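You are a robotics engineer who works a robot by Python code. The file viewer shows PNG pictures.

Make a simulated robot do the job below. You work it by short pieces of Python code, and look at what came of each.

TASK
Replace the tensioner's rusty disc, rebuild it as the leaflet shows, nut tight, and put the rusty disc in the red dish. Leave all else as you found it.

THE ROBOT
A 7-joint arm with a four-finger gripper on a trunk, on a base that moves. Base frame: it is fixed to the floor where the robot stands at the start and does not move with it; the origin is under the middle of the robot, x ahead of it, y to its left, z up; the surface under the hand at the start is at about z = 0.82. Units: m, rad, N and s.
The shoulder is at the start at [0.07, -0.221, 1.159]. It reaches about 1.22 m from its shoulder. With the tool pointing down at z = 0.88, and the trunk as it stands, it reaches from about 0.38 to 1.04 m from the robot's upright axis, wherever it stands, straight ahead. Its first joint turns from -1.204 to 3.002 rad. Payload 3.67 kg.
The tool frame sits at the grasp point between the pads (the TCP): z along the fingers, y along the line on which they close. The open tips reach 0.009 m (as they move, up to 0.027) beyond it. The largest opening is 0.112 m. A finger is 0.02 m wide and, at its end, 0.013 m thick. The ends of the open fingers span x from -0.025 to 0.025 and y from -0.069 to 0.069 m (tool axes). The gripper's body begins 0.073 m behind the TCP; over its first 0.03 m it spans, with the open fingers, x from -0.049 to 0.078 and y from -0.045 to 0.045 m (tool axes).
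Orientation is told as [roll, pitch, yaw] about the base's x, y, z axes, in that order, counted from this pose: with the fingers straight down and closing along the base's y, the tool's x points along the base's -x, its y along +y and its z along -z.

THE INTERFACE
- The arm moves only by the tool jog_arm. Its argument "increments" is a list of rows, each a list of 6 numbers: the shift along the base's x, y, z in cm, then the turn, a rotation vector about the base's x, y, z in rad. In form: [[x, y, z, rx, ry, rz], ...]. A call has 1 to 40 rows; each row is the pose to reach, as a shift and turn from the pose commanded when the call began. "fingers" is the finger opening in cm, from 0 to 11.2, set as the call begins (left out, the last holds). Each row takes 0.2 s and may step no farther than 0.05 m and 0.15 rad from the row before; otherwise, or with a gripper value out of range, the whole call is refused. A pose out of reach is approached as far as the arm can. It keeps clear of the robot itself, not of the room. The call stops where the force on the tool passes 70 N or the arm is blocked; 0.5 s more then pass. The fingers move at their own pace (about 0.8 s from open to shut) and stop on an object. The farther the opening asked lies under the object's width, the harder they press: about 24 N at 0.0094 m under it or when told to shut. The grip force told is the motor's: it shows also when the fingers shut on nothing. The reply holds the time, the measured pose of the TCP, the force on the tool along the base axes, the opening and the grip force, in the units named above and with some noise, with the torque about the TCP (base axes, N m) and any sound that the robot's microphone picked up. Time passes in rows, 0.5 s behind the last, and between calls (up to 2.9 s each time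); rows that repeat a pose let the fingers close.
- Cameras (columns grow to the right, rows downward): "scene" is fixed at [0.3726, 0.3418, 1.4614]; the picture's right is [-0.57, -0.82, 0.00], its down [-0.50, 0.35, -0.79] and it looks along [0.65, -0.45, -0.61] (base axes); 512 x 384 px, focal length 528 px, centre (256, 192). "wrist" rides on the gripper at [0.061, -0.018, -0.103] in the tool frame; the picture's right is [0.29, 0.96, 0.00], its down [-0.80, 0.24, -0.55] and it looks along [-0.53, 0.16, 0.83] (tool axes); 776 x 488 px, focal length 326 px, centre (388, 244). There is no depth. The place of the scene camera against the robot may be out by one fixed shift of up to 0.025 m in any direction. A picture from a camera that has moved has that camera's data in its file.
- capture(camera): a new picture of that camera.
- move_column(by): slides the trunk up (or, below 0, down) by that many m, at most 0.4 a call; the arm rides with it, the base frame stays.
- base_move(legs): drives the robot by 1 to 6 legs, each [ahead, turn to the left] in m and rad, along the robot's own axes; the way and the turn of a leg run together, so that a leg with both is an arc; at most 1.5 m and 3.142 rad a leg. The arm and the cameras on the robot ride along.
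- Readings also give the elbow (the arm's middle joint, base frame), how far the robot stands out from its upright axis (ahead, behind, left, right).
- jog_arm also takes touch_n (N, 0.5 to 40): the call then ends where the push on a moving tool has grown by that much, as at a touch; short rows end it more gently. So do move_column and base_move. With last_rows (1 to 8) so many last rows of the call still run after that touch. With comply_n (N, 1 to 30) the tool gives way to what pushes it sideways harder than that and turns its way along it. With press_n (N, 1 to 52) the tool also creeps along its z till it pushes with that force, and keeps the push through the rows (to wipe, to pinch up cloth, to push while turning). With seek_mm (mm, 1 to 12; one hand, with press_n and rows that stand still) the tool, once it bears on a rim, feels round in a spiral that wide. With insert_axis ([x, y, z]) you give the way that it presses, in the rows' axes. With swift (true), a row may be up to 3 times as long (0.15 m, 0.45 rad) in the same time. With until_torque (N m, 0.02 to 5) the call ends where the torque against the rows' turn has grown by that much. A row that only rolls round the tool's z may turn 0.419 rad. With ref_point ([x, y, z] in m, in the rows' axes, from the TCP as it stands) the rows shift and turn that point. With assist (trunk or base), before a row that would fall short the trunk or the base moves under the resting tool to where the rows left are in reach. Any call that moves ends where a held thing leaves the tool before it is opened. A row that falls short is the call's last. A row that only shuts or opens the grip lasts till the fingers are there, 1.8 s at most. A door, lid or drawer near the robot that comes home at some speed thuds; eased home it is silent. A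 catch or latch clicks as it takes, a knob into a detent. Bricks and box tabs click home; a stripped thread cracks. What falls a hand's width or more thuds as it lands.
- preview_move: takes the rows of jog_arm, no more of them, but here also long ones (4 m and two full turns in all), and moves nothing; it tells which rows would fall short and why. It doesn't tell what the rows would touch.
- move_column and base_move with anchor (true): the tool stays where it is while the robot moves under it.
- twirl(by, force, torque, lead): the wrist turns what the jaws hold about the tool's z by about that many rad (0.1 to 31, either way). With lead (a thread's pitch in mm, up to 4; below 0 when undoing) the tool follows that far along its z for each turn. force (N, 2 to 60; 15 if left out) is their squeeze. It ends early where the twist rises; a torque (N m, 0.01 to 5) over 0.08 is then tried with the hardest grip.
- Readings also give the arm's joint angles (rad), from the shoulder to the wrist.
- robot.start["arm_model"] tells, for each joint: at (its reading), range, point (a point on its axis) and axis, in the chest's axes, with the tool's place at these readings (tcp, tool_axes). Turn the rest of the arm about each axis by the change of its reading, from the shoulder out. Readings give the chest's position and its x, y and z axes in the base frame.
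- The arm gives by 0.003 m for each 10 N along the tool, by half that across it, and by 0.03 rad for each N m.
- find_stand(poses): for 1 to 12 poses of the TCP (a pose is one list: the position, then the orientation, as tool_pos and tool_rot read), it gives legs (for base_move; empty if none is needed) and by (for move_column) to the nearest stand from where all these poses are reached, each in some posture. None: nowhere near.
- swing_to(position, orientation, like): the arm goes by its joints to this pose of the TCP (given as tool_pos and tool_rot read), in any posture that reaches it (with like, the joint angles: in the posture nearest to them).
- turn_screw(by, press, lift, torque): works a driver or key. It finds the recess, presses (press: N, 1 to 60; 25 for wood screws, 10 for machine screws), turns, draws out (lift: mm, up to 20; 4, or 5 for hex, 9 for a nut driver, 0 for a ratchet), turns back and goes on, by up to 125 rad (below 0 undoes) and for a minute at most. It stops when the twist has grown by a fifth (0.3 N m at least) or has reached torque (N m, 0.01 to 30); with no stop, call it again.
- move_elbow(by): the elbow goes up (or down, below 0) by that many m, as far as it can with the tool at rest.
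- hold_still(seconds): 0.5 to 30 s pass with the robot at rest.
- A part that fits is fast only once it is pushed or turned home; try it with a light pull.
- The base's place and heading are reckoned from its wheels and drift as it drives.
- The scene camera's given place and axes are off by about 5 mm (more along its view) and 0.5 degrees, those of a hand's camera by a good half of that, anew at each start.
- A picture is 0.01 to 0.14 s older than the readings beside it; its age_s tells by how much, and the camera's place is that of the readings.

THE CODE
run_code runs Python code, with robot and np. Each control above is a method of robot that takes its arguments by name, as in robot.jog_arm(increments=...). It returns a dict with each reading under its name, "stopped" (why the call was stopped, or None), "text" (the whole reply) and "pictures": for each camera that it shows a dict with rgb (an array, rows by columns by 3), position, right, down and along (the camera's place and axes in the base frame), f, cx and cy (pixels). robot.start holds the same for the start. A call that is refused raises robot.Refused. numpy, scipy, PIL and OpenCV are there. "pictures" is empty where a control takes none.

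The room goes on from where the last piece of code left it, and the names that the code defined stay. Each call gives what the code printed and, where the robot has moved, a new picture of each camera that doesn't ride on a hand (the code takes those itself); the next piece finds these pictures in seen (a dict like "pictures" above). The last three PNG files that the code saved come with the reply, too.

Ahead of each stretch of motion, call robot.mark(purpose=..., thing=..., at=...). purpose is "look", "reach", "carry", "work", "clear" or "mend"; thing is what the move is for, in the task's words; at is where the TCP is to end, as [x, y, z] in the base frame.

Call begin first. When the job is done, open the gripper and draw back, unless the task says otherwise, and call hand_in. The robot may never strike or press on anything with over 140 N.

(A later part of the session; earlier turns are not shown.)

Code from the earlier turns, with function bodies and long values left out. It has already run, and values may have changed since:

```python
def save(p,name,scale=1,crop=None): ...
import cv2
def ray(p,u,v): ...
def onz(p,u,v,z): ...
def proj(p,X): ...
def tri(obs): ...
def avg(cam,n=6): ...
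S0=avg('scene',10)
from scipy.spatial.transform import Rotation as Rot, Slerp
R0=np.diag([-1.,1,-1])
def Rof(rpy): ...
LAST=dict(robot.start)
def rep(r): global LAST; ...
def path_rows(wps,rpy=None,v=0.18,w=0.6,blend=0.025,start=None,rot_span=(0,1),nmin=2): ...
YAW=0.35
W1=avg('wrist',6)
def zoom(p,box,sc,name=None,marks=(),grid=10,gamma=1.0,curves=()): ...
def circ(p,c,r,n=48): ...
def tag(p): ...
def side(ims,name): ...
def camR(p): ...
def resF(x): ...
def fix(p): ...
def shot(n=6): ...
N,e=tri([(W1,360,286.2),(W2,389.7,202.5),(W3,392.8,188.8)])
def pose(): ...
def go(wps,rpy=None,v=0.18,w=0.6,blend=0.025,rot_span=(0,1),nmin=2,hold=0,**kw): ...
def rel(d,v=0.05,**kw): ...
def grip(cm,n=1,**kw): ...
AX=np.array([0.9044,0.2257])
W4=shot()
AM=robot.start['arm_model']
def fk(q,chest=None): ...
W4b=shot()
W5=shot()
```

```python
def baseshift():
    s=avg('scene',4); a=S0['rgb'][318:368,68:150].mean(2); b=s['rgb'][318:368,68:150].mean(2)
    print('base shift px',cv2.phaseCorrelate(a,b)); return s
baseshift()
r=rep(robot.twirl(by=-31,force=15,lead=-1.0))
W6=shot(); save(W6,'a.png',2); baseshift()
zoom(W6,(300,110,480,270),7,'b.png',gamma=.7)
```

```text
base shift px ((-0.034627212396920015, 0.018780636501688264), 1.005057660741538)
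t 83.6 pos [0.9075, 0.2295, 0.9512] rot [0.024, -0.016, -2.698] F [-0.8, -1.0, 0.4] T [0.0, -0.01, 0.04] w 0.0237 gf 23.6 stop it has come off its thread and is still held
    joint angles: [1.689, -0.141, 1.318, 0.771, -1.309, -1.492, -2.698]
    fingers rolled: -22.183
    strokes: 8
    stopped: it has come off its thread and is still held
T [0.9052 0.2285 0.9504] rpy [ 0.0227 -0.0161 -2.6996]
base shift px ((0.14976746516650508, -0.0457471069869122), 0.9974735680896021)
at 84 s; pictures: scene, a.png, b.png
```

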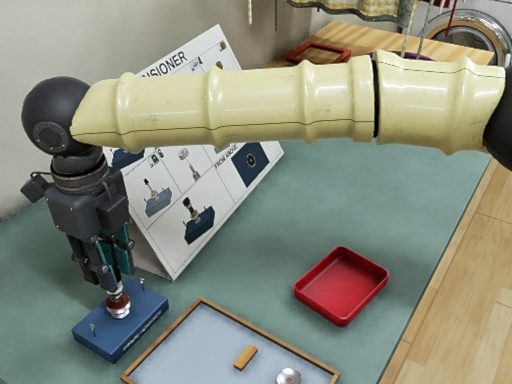

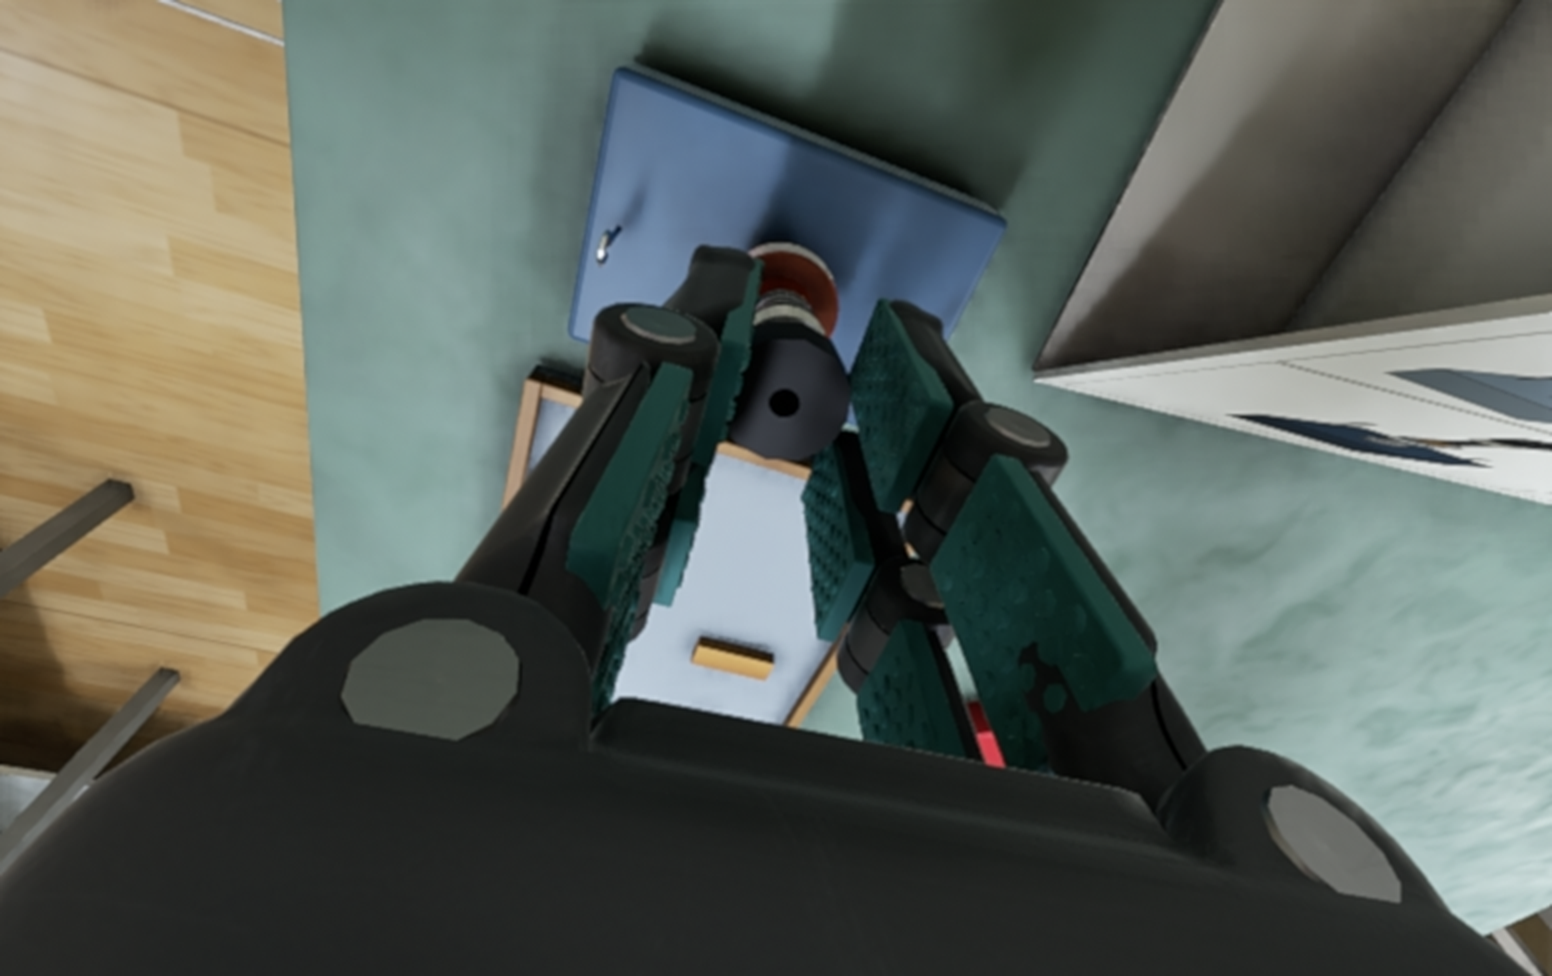

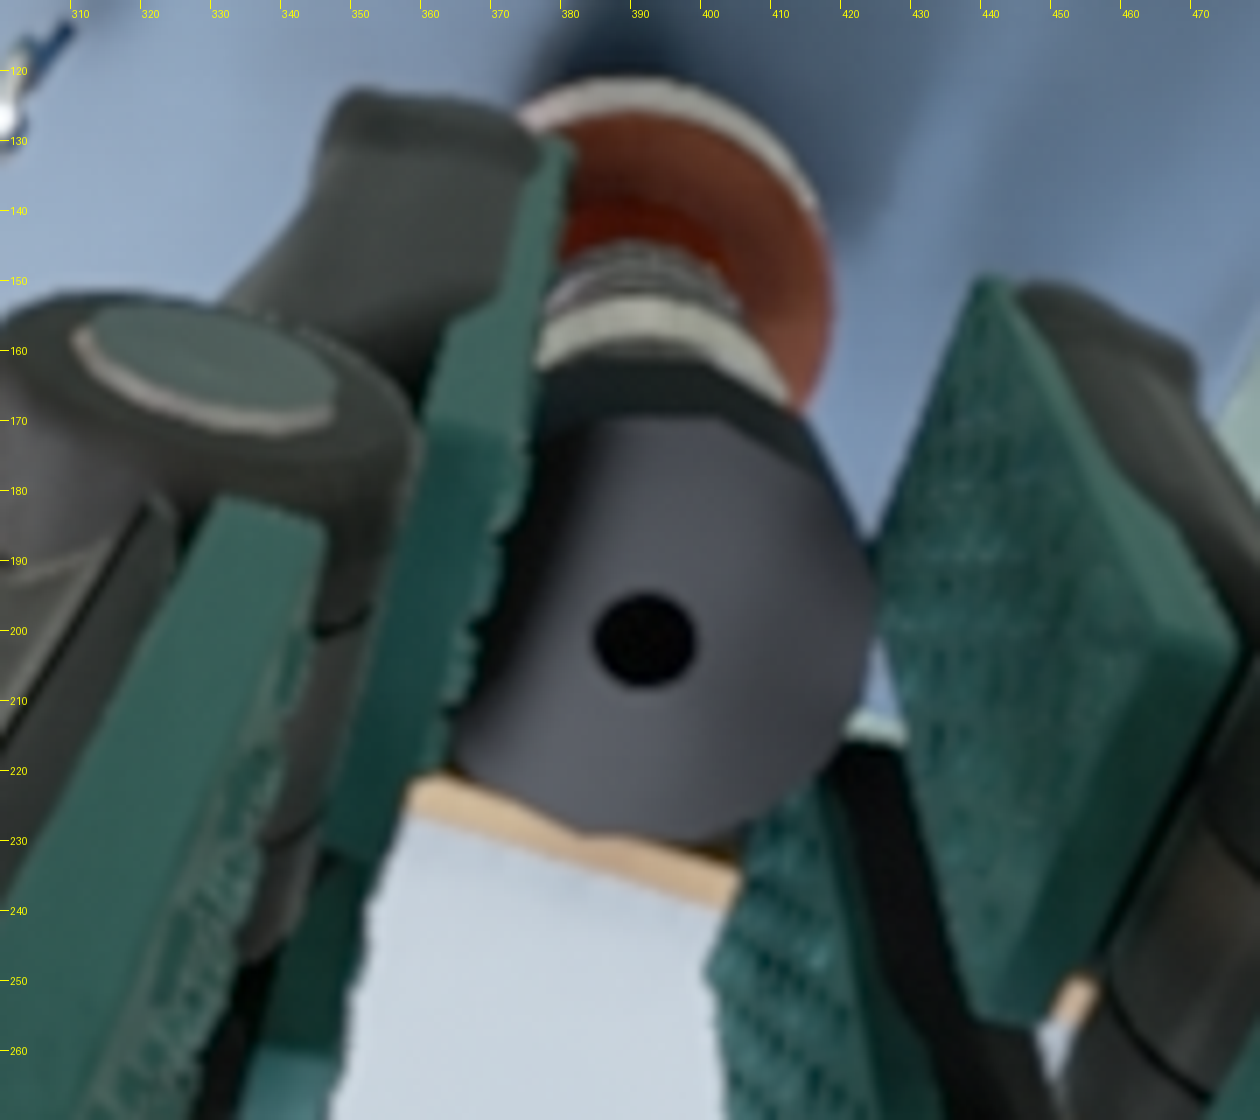

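```python
EST={'n':0}
def meas():
    a,b=pose(); c,d=fk(LAST['joint angles'],np.array(LAST['chest position']))
    P=(a+np.array(LAST['tool_pos'])+c)/3
    R=Rot.concatenate([Rof(b),Rof(LAST['tool_rot']),Rof(d)]).mean()
    return P,R
def upd(row=None):
    P,R=meas()
    if row is None or EST['n']==0: EST.update(P=P,R=R,n=1)
    else:
        p=EST['P']+np.array(row[:3])/100; q=Rot.from_rotvec(row[3:])*EST['R']; n=EST['n']+1; g=max(1/n,.25)
        EST.update(P=p+g*(P-p),R=Rot.from_rotvec(g*(R*q.inv()).as_rotvec())*q,n=n)
    print('    meas',P,R.as_euler('xyz'),'est',EST['P'],EST['R'].as_euler('xyz'))
def jog(rows,**kw):
    r=rep(robot.jog_arm(increments=rows,**kw))
    upd(None if (r['stopped'] or 'press_n' in kw or 'comply_n' in kw) else rows[-1]); return r
def go(wps,rpy=None,v=0.18,w=0.7,blend=0.025,rot_span=(0,1),nmin=2,hold=0,**kw):
    if np.ndim(wps)==1: wps=[wps]
    rows=path_rows(wps,rpy,v,w,blend,(EST['P'],EST['R'].as_euler('xyz')),rot_span,nmin)
    return jog(rows+[rows[-1]]*hold,**kw)
def rel(d,v=0.05,**kw): return go(EST['P']+np.array(d),v=v,**kw)
def grip(cm,n=1,**kw): return jog([[0]*6]*n,fingers=cm,**kw)
upd()
ex=np.array([0.929,0.370]);ey=np.array([-0.370,0.929]);A=np.array([0.8797,0.1104])
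def tray(a,b): return A-a*ex+b*ey
SP=dict(nut=tray(.172,.12),washer=tray(.11,.12),spring=tray(.048,.05),sleeve=tray(.048,.12)); print(SP)
WY=-1.19; DOWN=[0,0,WY]
robot.mark(purpose='carry',thing='nut (aside, into the tray)',at=[*SP['nut'],0.858])
P=EST['P']
go([[P[0],P[1],0.995],[*SP['nut'],0.94],[*SP['nut'],0.875]],DOWN,v=0.15,rot_span=(0.08,0.95))
W7=shot(); save(W7,'a.png',2)
S1=avg('scene',8); save(S1,'b.png',9,(60,255,190,375))
```

```text
meas [0.9069 0.2294 0.9505] [ 0.023  -0.0153 -2.6995] est [0.9069 0.2294 0.9505] [ 0.023  -0.0153 -2.6995]
{'nut': array([0.6755, 0.1582]), 'washer': array([0.7331, 0.1812]), 'spring': array([0.8166, 0.1391]), 'sleeve': array([0.7907, 0.2041])}
t 85.8 pos [0.7998, 0.1954, 0.969] rot [0.008, -0.014, -2.078] F [-0.3, 0.1, 0.7] T [-0.01, -0.04, 0.01] w 0.0237 gf 24.2 stop None
    joint angles: [1.616, 0.094, 1.567, 1.29, -1.532, -1.599, -3.011]
    out of reach, approached as far as the arm can: row 8 (row 8: joint 7 at its end (1 is at the shoulder); short by 0.008 m and 0.035 rad)
    joints allow a turn about the tool's z of: [5.934, 0.0]
    meas [0.7993 0.1951 0.9695] [ 0.007  -0.0142 -2.0771] est [0.7374 0.1767 0.9222] [ 0.0019 -0.0079 -1.6335]
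T [0.7989 0.1942 0.9701] rpy [ 0.0065 -0.0138 -2.0774]
at 86 s; pictures: scene, a.png, b.png
```

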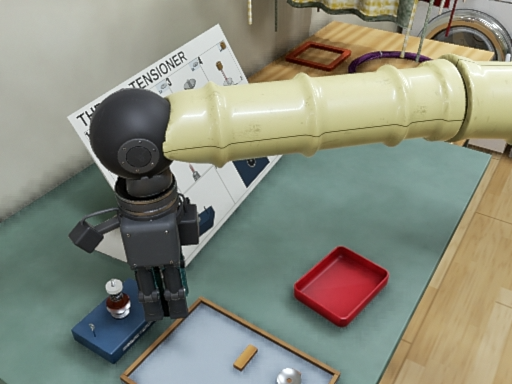

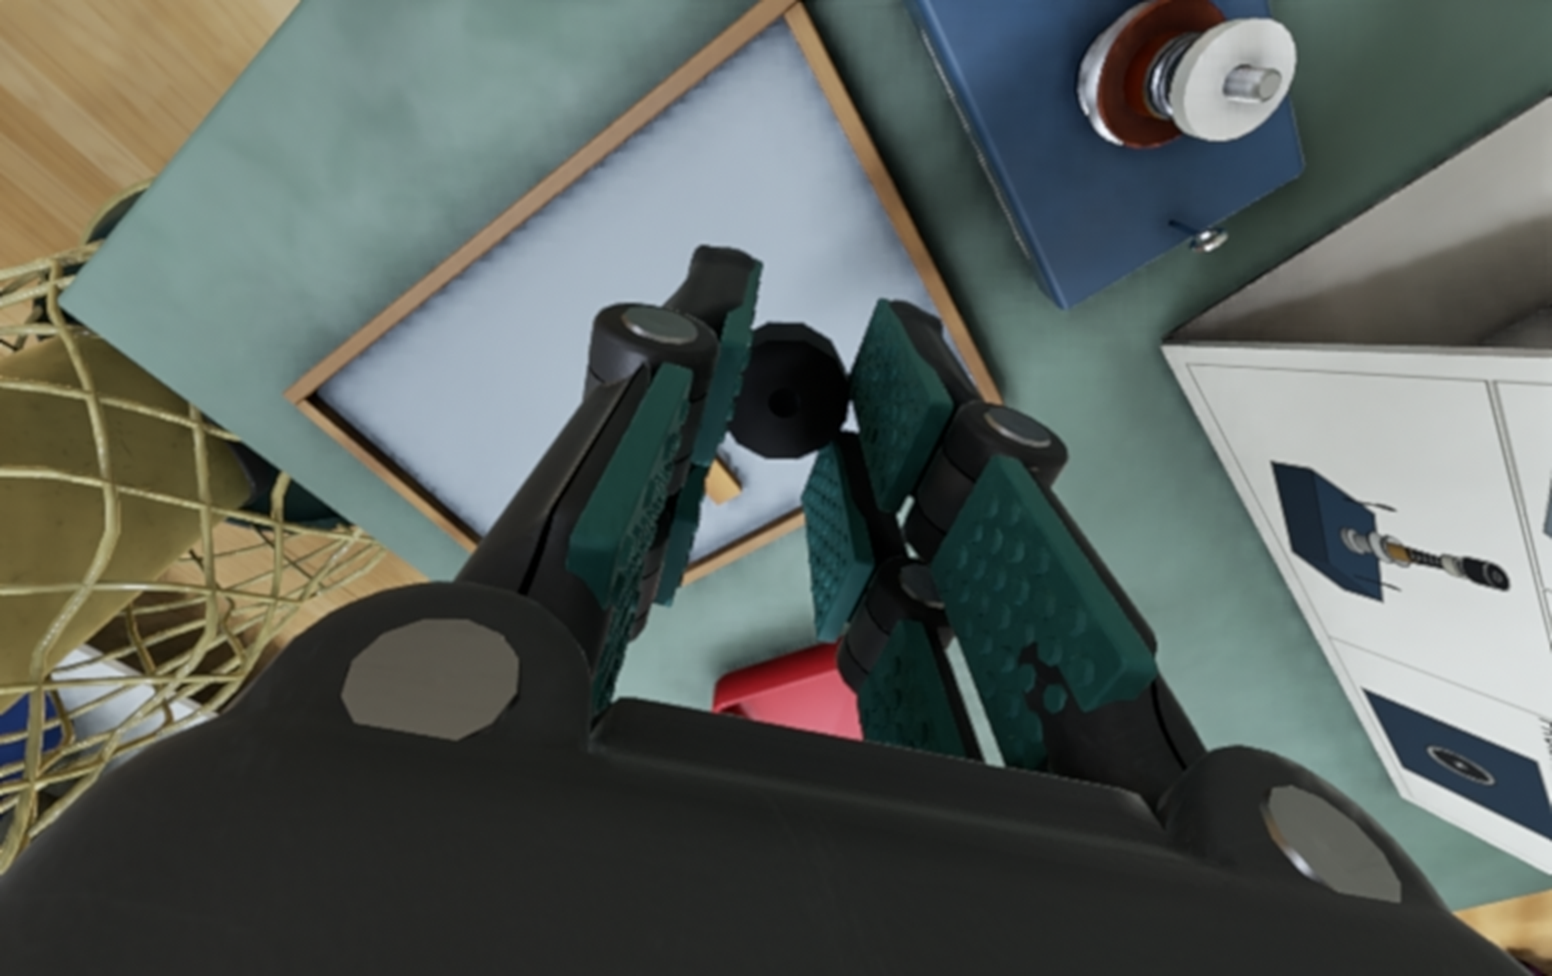

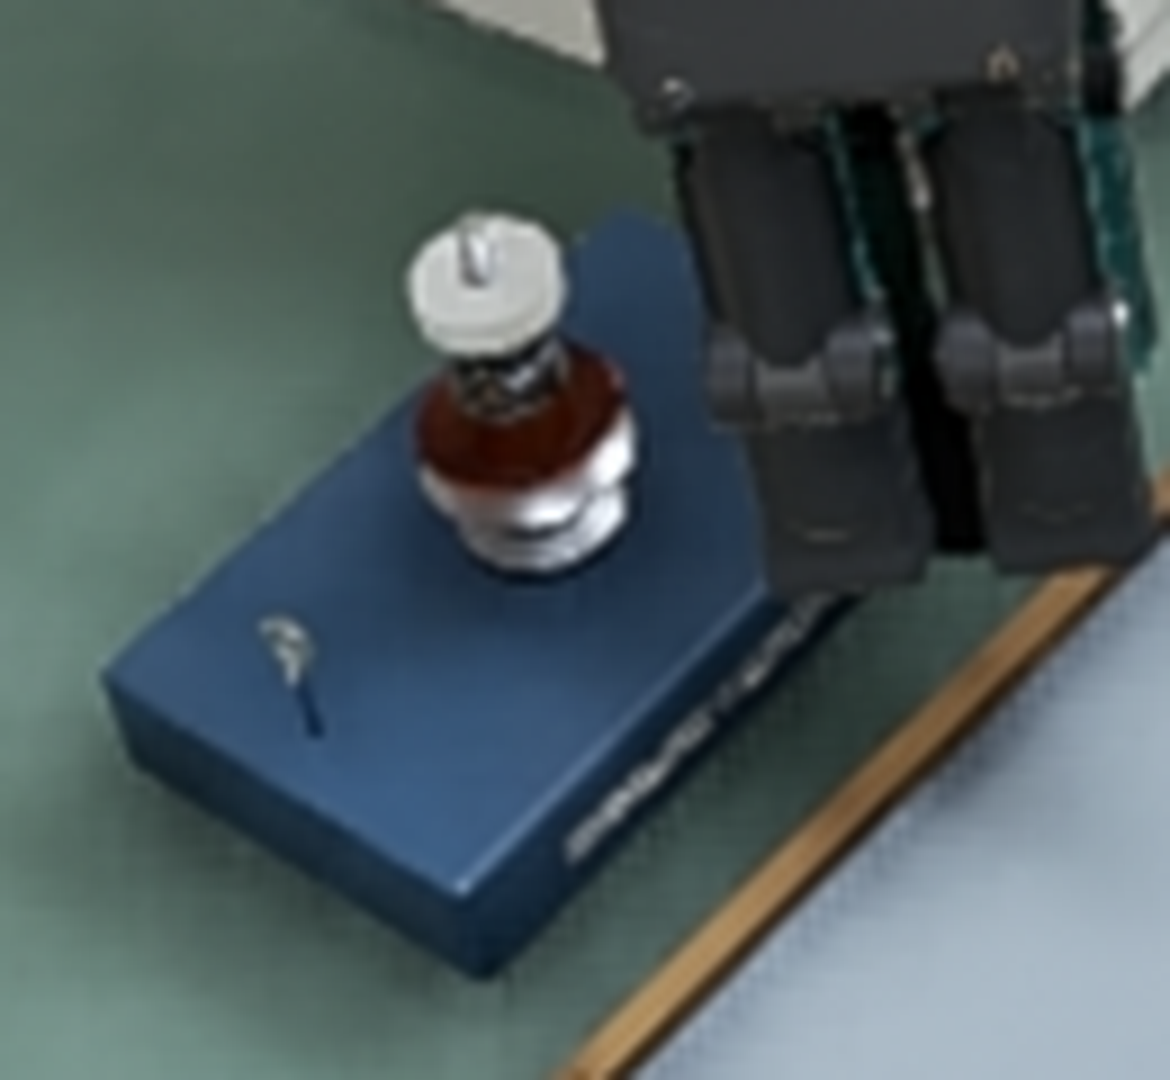

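```python
def jog(rows,**kw):
    r=rep(robot.jog_arm(increments=rows,**kw))
    upd(None if (r['stopped'] or 'out of reach' in r['text'] or 'press_n' in kw or 'comply_n' in kw) else rows[-1]); return r
def go(wps,rpy=None,v=0.18,w=0.7,blend=0.025,rot_span=(0,1),nmin=2,hold=0,**kw):
    if np.ndim(wps)==1: wps=[wps]
    rows=path_rows(wps,rpy,v,w,blend,(EST['P'],EST['R'].as_euler('xyz')),rot_span,nmin)
    t=robot.preview_move(increments=rows)['text']
    if 'every row is in reach' not in t: raise RuntimeError(t)
    return jog(rows+[rows[-1]]*hold,**kw)
upd()
WY=1.95; DOWN=[0,0,WY]
robot.mark(purpose='carry',thing='nut (aside, into the tray)',at=[*SP['nut'],0.858])
go([[*SP['nut'],0.93],[*SP['nut'],0.875]],DOWN,v=0.15,w=0.73)
W8=shot(); save(W8,'a.png',2)
zoom(W7,(520,0,670,100),8,'b.png')
```

```text
meas [0.7993 0.1951 0.9695] [ 0.007  -0.0142 -2.0771] est [0.7993 0.1951 0.9695] [ 0.007  -0.0142 -2.0771]
t 90.4 pos [0.6747, 0.1577, 0.8744] rot [-0.001, 0.006, 1.957] F [0.3, 0.6, 0.0] T [0.02, 0.0, 0.0] w 0.0237 gf 24.2 stop None
    joint angles: [1.532, 0.243, 1.489, 1.695, -1.621, -1.491, -0.501]
    joints allow a turn about the tool's z of: [3.491, -2.443]
    meas [0.6745 0.1584 0.8746] [0.0008 0.0056 1.9566] est [0.675  0.1583 0.8748] [0.0004 0.0028 1.9533]
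T [0.6743 0.1584 0.8755] rpy [0.002  0.0048 1.9559]
at 90 s; pictures: scene, a.png, b.png
```

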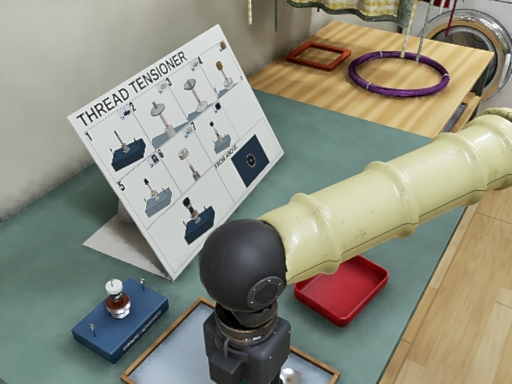

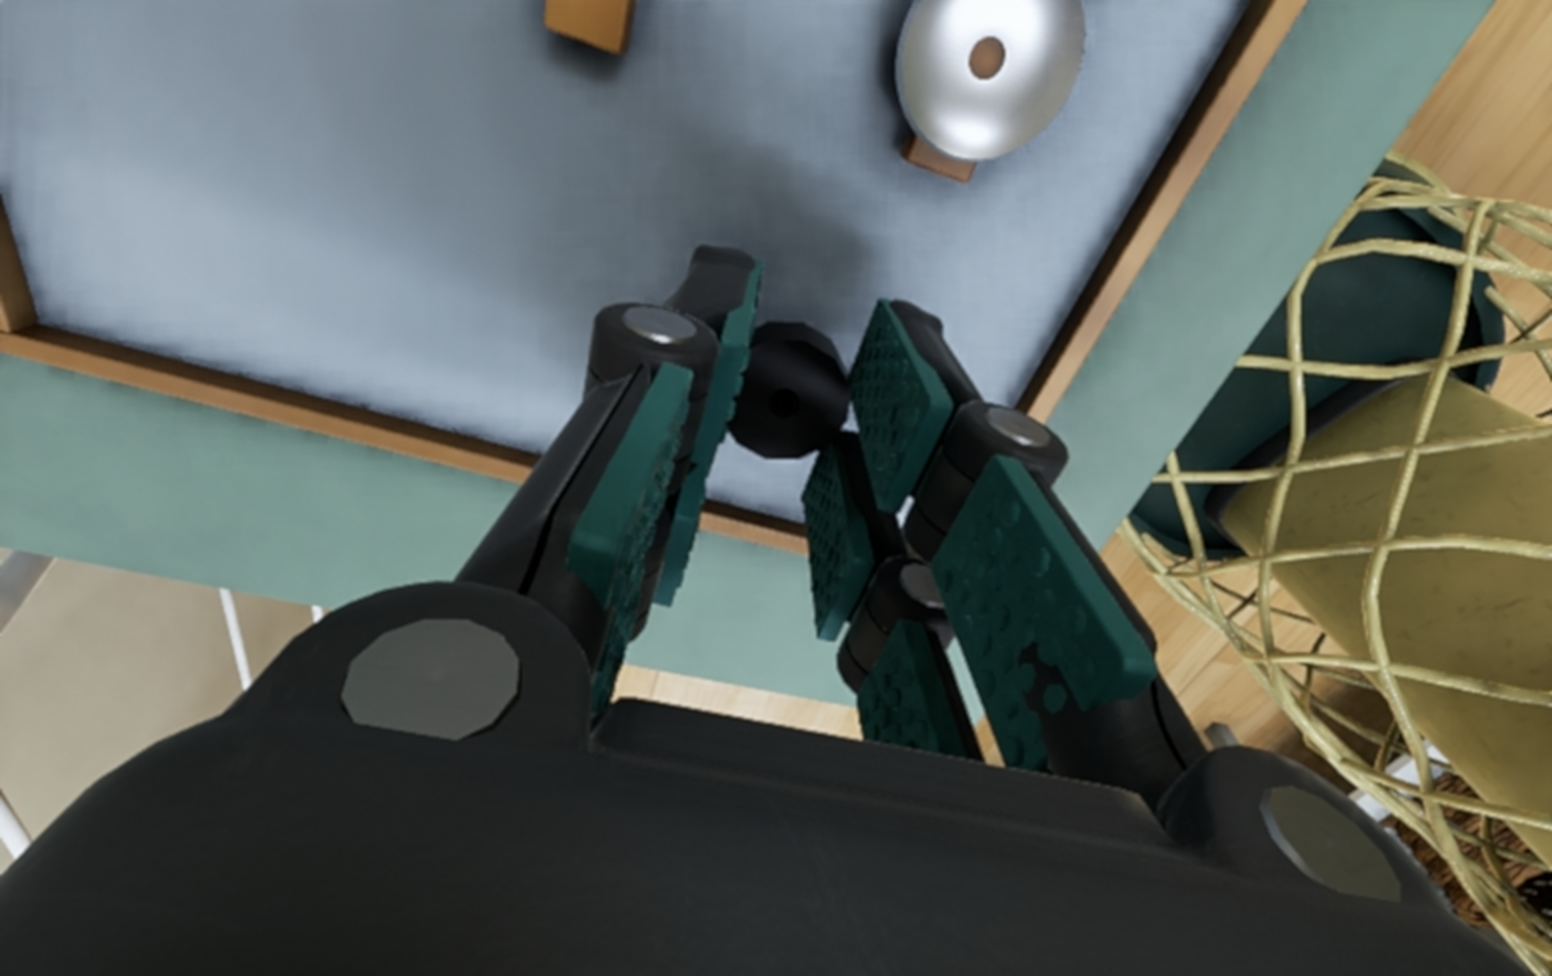

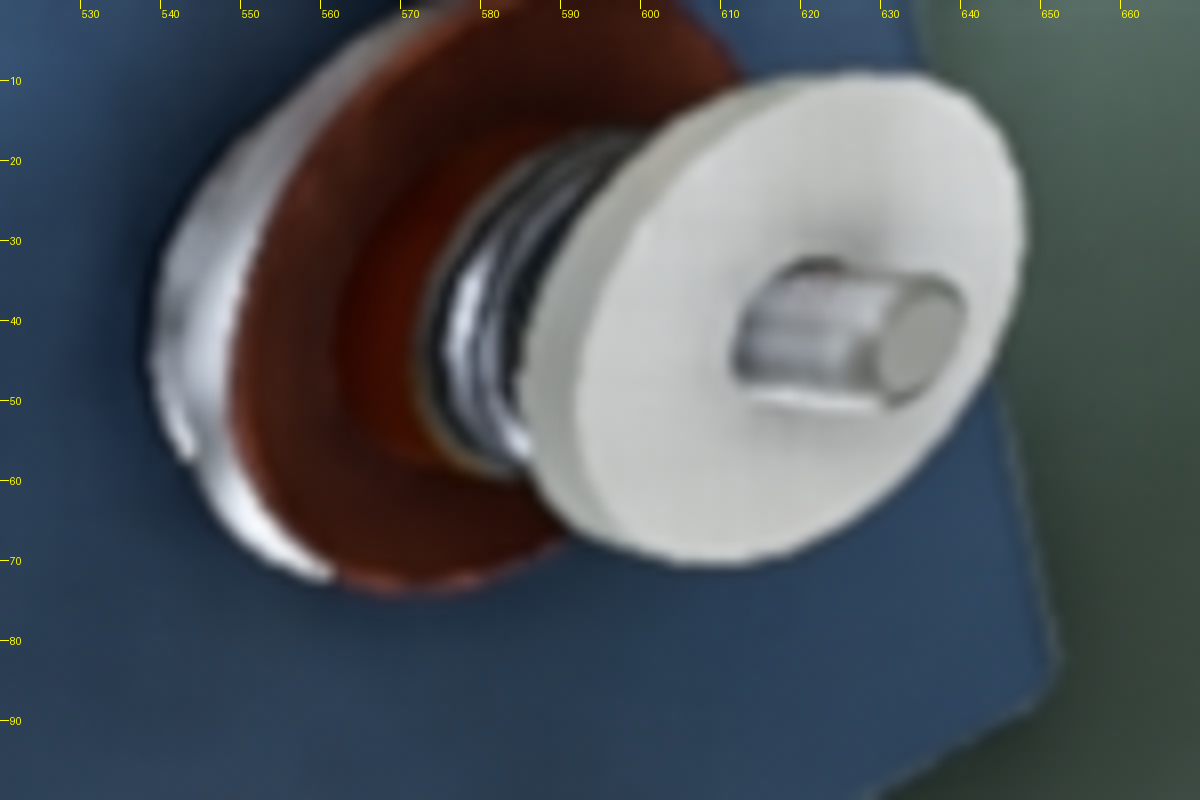

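```python
def touch(fast,slow,n=3,step=0.15,dxy=(0,0)):
    zs=list(np.linspace(0,fast,int(np.ceil(fast/.5))+1)[1:]) if fast>0 else []
    zs+=list(fast+np.arange(1,int(np.ceil(slow/step))+1)*step)
    return jog([[float(dxy[0]),float(dxy[1]),-float(z),0,0,0] for z in zs],touch_n=n)
touch(1.0,1.8)
W9=shot(); save(W9,'a.png',2)
```

```text
t 92.2 pos [0.6754, 0.1588, 0.863] rot [0.001, 0.005, 1.95] F [0.5, 1.1, 1.0] T [-0.03, 0.01, -0.01] w 0.0237 gf 24.1 stop stopped in row 6: the force on the tool changed by as much as was asked; the commanded pose now lies on the row's line, as far along as the tool got
    joint angles: [1.529, 0.241, 1.478, 1.689, -1.625, -1.478, -0.496]
    joints allow a turn about the tool's z of: [3.491, -2.443]
    stopped in row 6: the force on the tool changed by as much as was asked; the commanded pose now lies on the row's line, as far along as the tool got
    meas [0.6758 0.1588 0.8627] [0.0014 0.0045 1.9487] est [0.6758 0.1588 0.8627] [0.0014 0.0045 1.9487]
T [0.6753 0.1586 0.8629] rpy [0.0025 0.0038 1.9473]
at 92 s; pictures: scene, a.png
```

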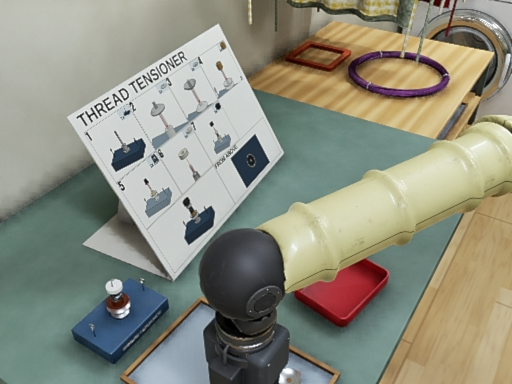

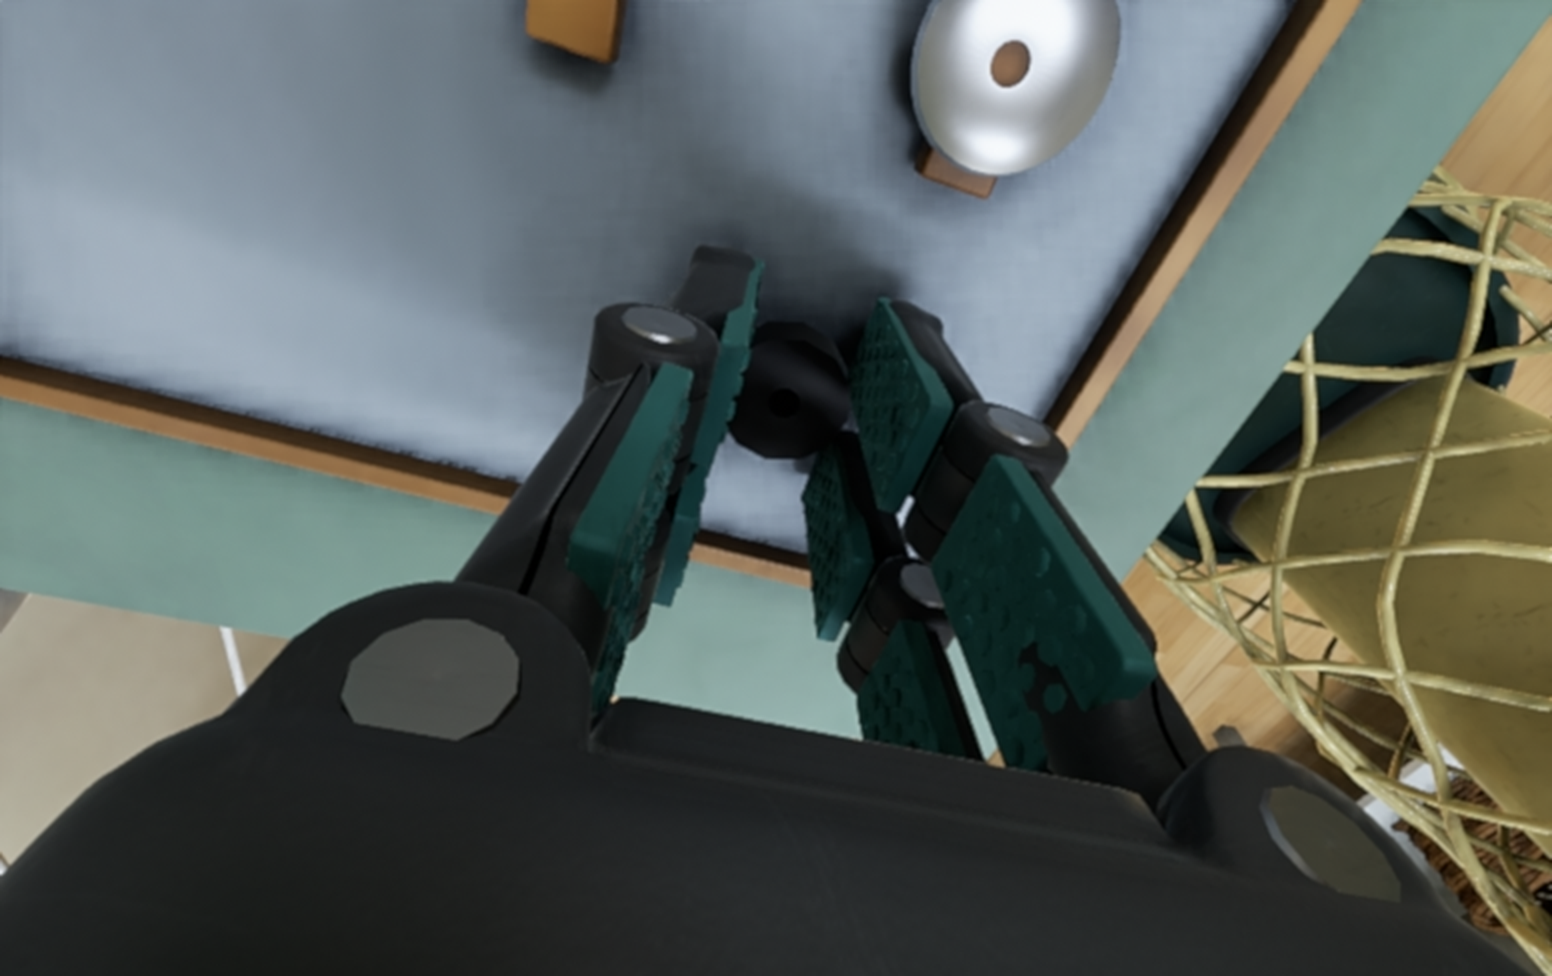

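```python
PUT={'nut':EST['P'].copy()}
def stackcurves(p,ax,L): return [circ(p,[ax[0],ax[1],z],r,64) for z,r in L]
L=[(0.918,.0025),(0.9075,.011),(0.9015,.011),(0.884,.009),(0.872,.009),(0.8755,.016),(0.866,.016)]
a7=onz(W7,635,42.8,0.918); print(a7)
zoom(W7,(520,0,670,100),9,'a.png',gamma=.6,curves=stackcurves(W7,a7,L))
a1=onz(W1,360,286.2,0.9215)
aS=onz(S1,60+474/9,255+222/9,0.918+.0)
side([zoom(W1,(335,210,395,280),13,gamma=.6,curves=stackcurves(W1,a1,L[2:])),zoom(S1,(95,270,145,325),16,gamma=.6,curves=stackcurves(S1,aS,L))],'b.png'); print(aS)
```

```text
[0.9042 0.2264 0.918 ]
[0.9057 0.2154 0.918 ]
at 92 s; pictures: a.png, b.png
```

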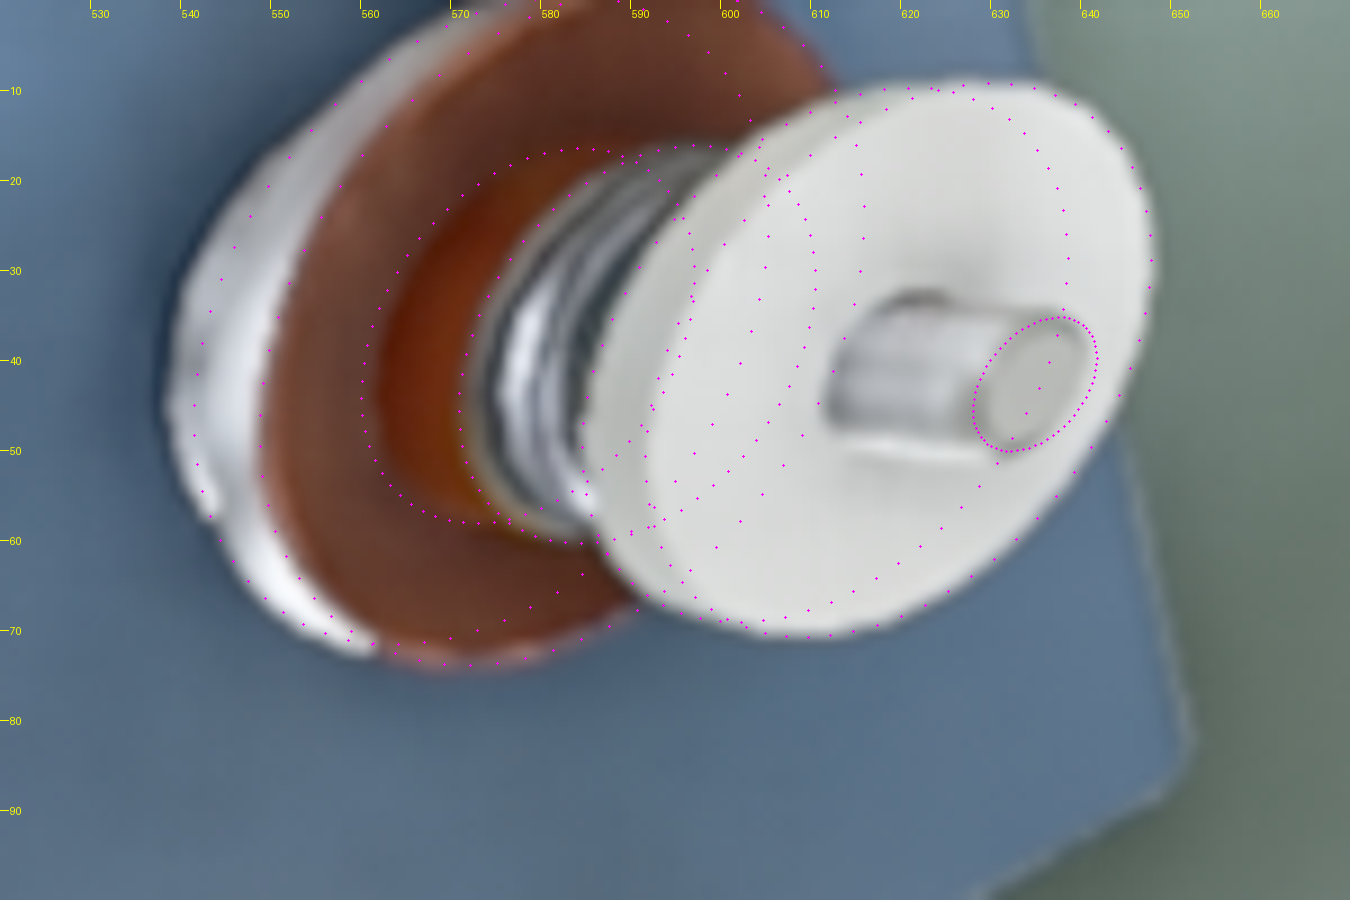

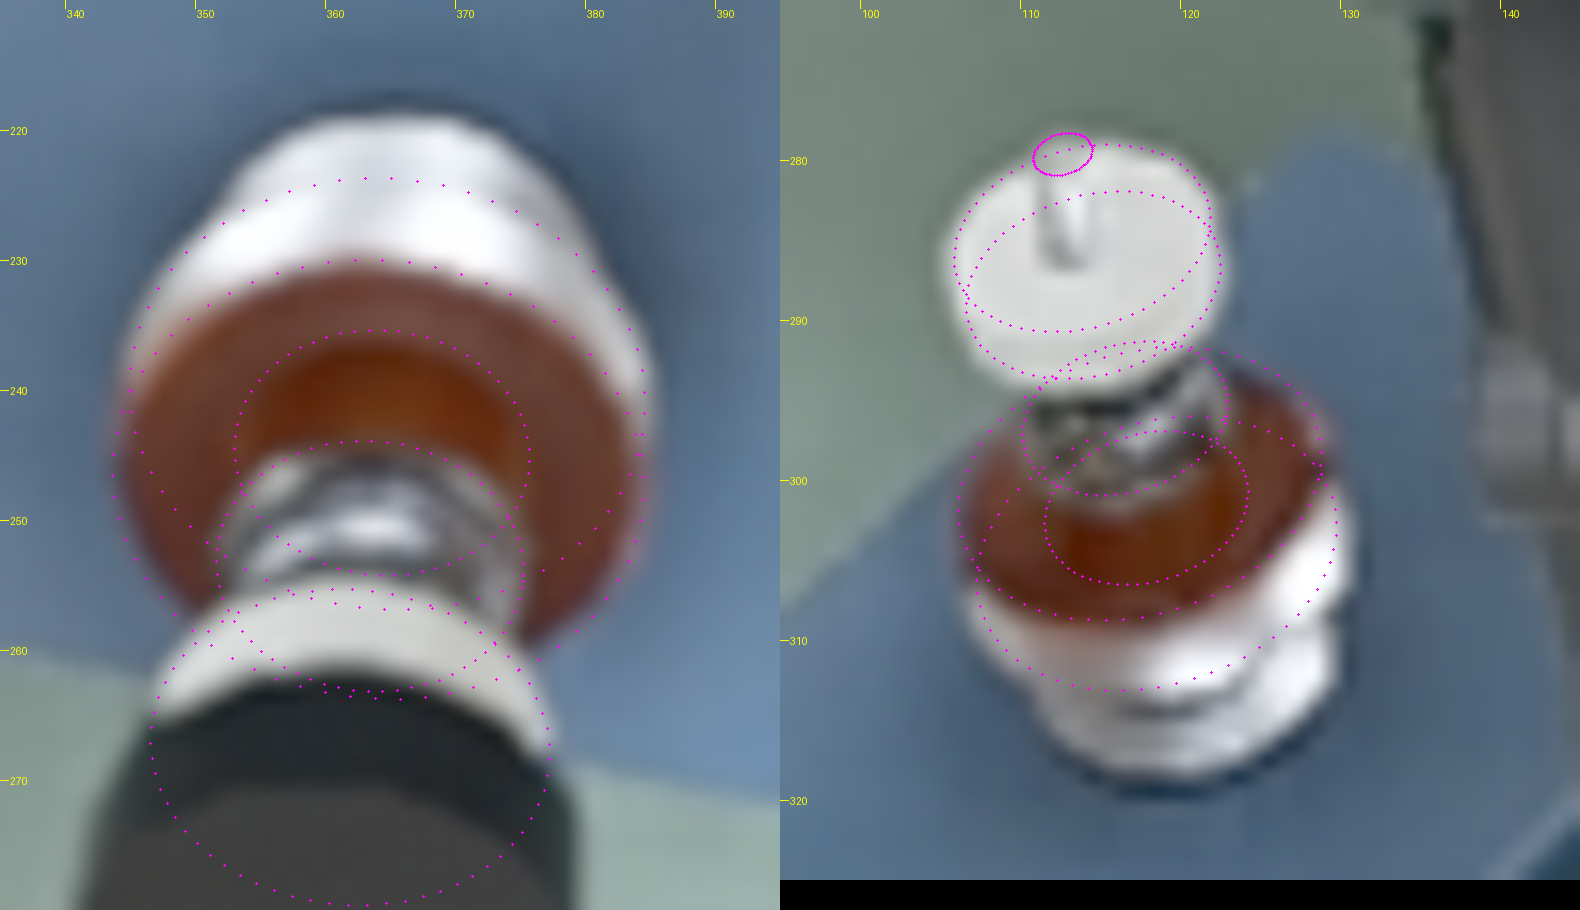

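```python
AX=np.array([0.9058,0.2268])
robot.mark(purpose='clear',thing='nut',at=list(EST['P']))
grip(3.6)
Wn=shot(3)
robot.mark(purpose='reach',thing='white washer',at=[*AX,0.9295])
P=EST['P']
go([[P[0],P[1],0.90],[0.85,0.21,0.972],[*AX,0.972],[*AX,0.9295]],DOWN,v=0.16,blend=0.02)
W10=shot(); save(W10,'a.png',2)
def axpt(p,d): return p['T']+p['Rt']@np.array([0,0,d])
def tcirc(p,d,r,off=(0,0),n=64):
    t=np.linspace(0,2*np.pi,n,endpoint=False)
    return proj(p,p['T']+np.c_[off[0]+r*np.cos(t),off[1]+r*np.sin(t),0*t+d]@p['Rt'].T)
z=EST['P'][2]
zoom(W10,(320,110,470,250),8,'b.png',gamma=.8,curves=[tcirc(W10,z-.918,.0025),tcirc(W10,z-.9075,.011),tcirc(W10,z-.8755,.016)])
```

```text
t 92.7 pos [0.6755, 0.1587, 0.8627] rot [0.003, 0.003, 1.95] F [0.3, 1.4, -0.1] T [0.01, -0.01, 0.02] w 0.0361 gf 0.0 stop None
    mean force: [0.01, 0.05, 0.46]
    joint angles: [1.529, 0.241, 1.478, 1.689, -1.625, -1.478, -0.497]
    joints allow a turn about the tool's z of: [3.491, -2.443]
    meas [0.6758 0.1587 0.8625] [0.0021 0.0038 1.949 ] est [0.6758 0.1588 0.8626] [0.0018 0.0042 1.9488]
T [0.6754 0.1585 0.8626] rpy [0.0028 0.0036 1.9473]
t 95.9 pos [0.905, 0.2283, 0.926] rot [0.001, 0.001, 1.948] F [0.2, 0.2, 0.3] T [-0.02, 0.04, -0.01] w 0.0361 gf 0.0 stop None
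    joint angles: [1.573, -0.108, 1.527, 0.806, -1.539, -1.539, -1.035]
    joints allow a turn about the tool's z of: [4.014, -1.92]
    meas [0.9048 0.2285 0.9269] [-0.0003  0.0001  1.9475] est [0.9055 0.2274 0.9286] [-0.0001  0.      1.9492]
T [0.9046 0.2282 0.9276] rpy [-0.0005 -0.0002  1.9458]
at 96 s; pictures: scene, a.png, b.png
```

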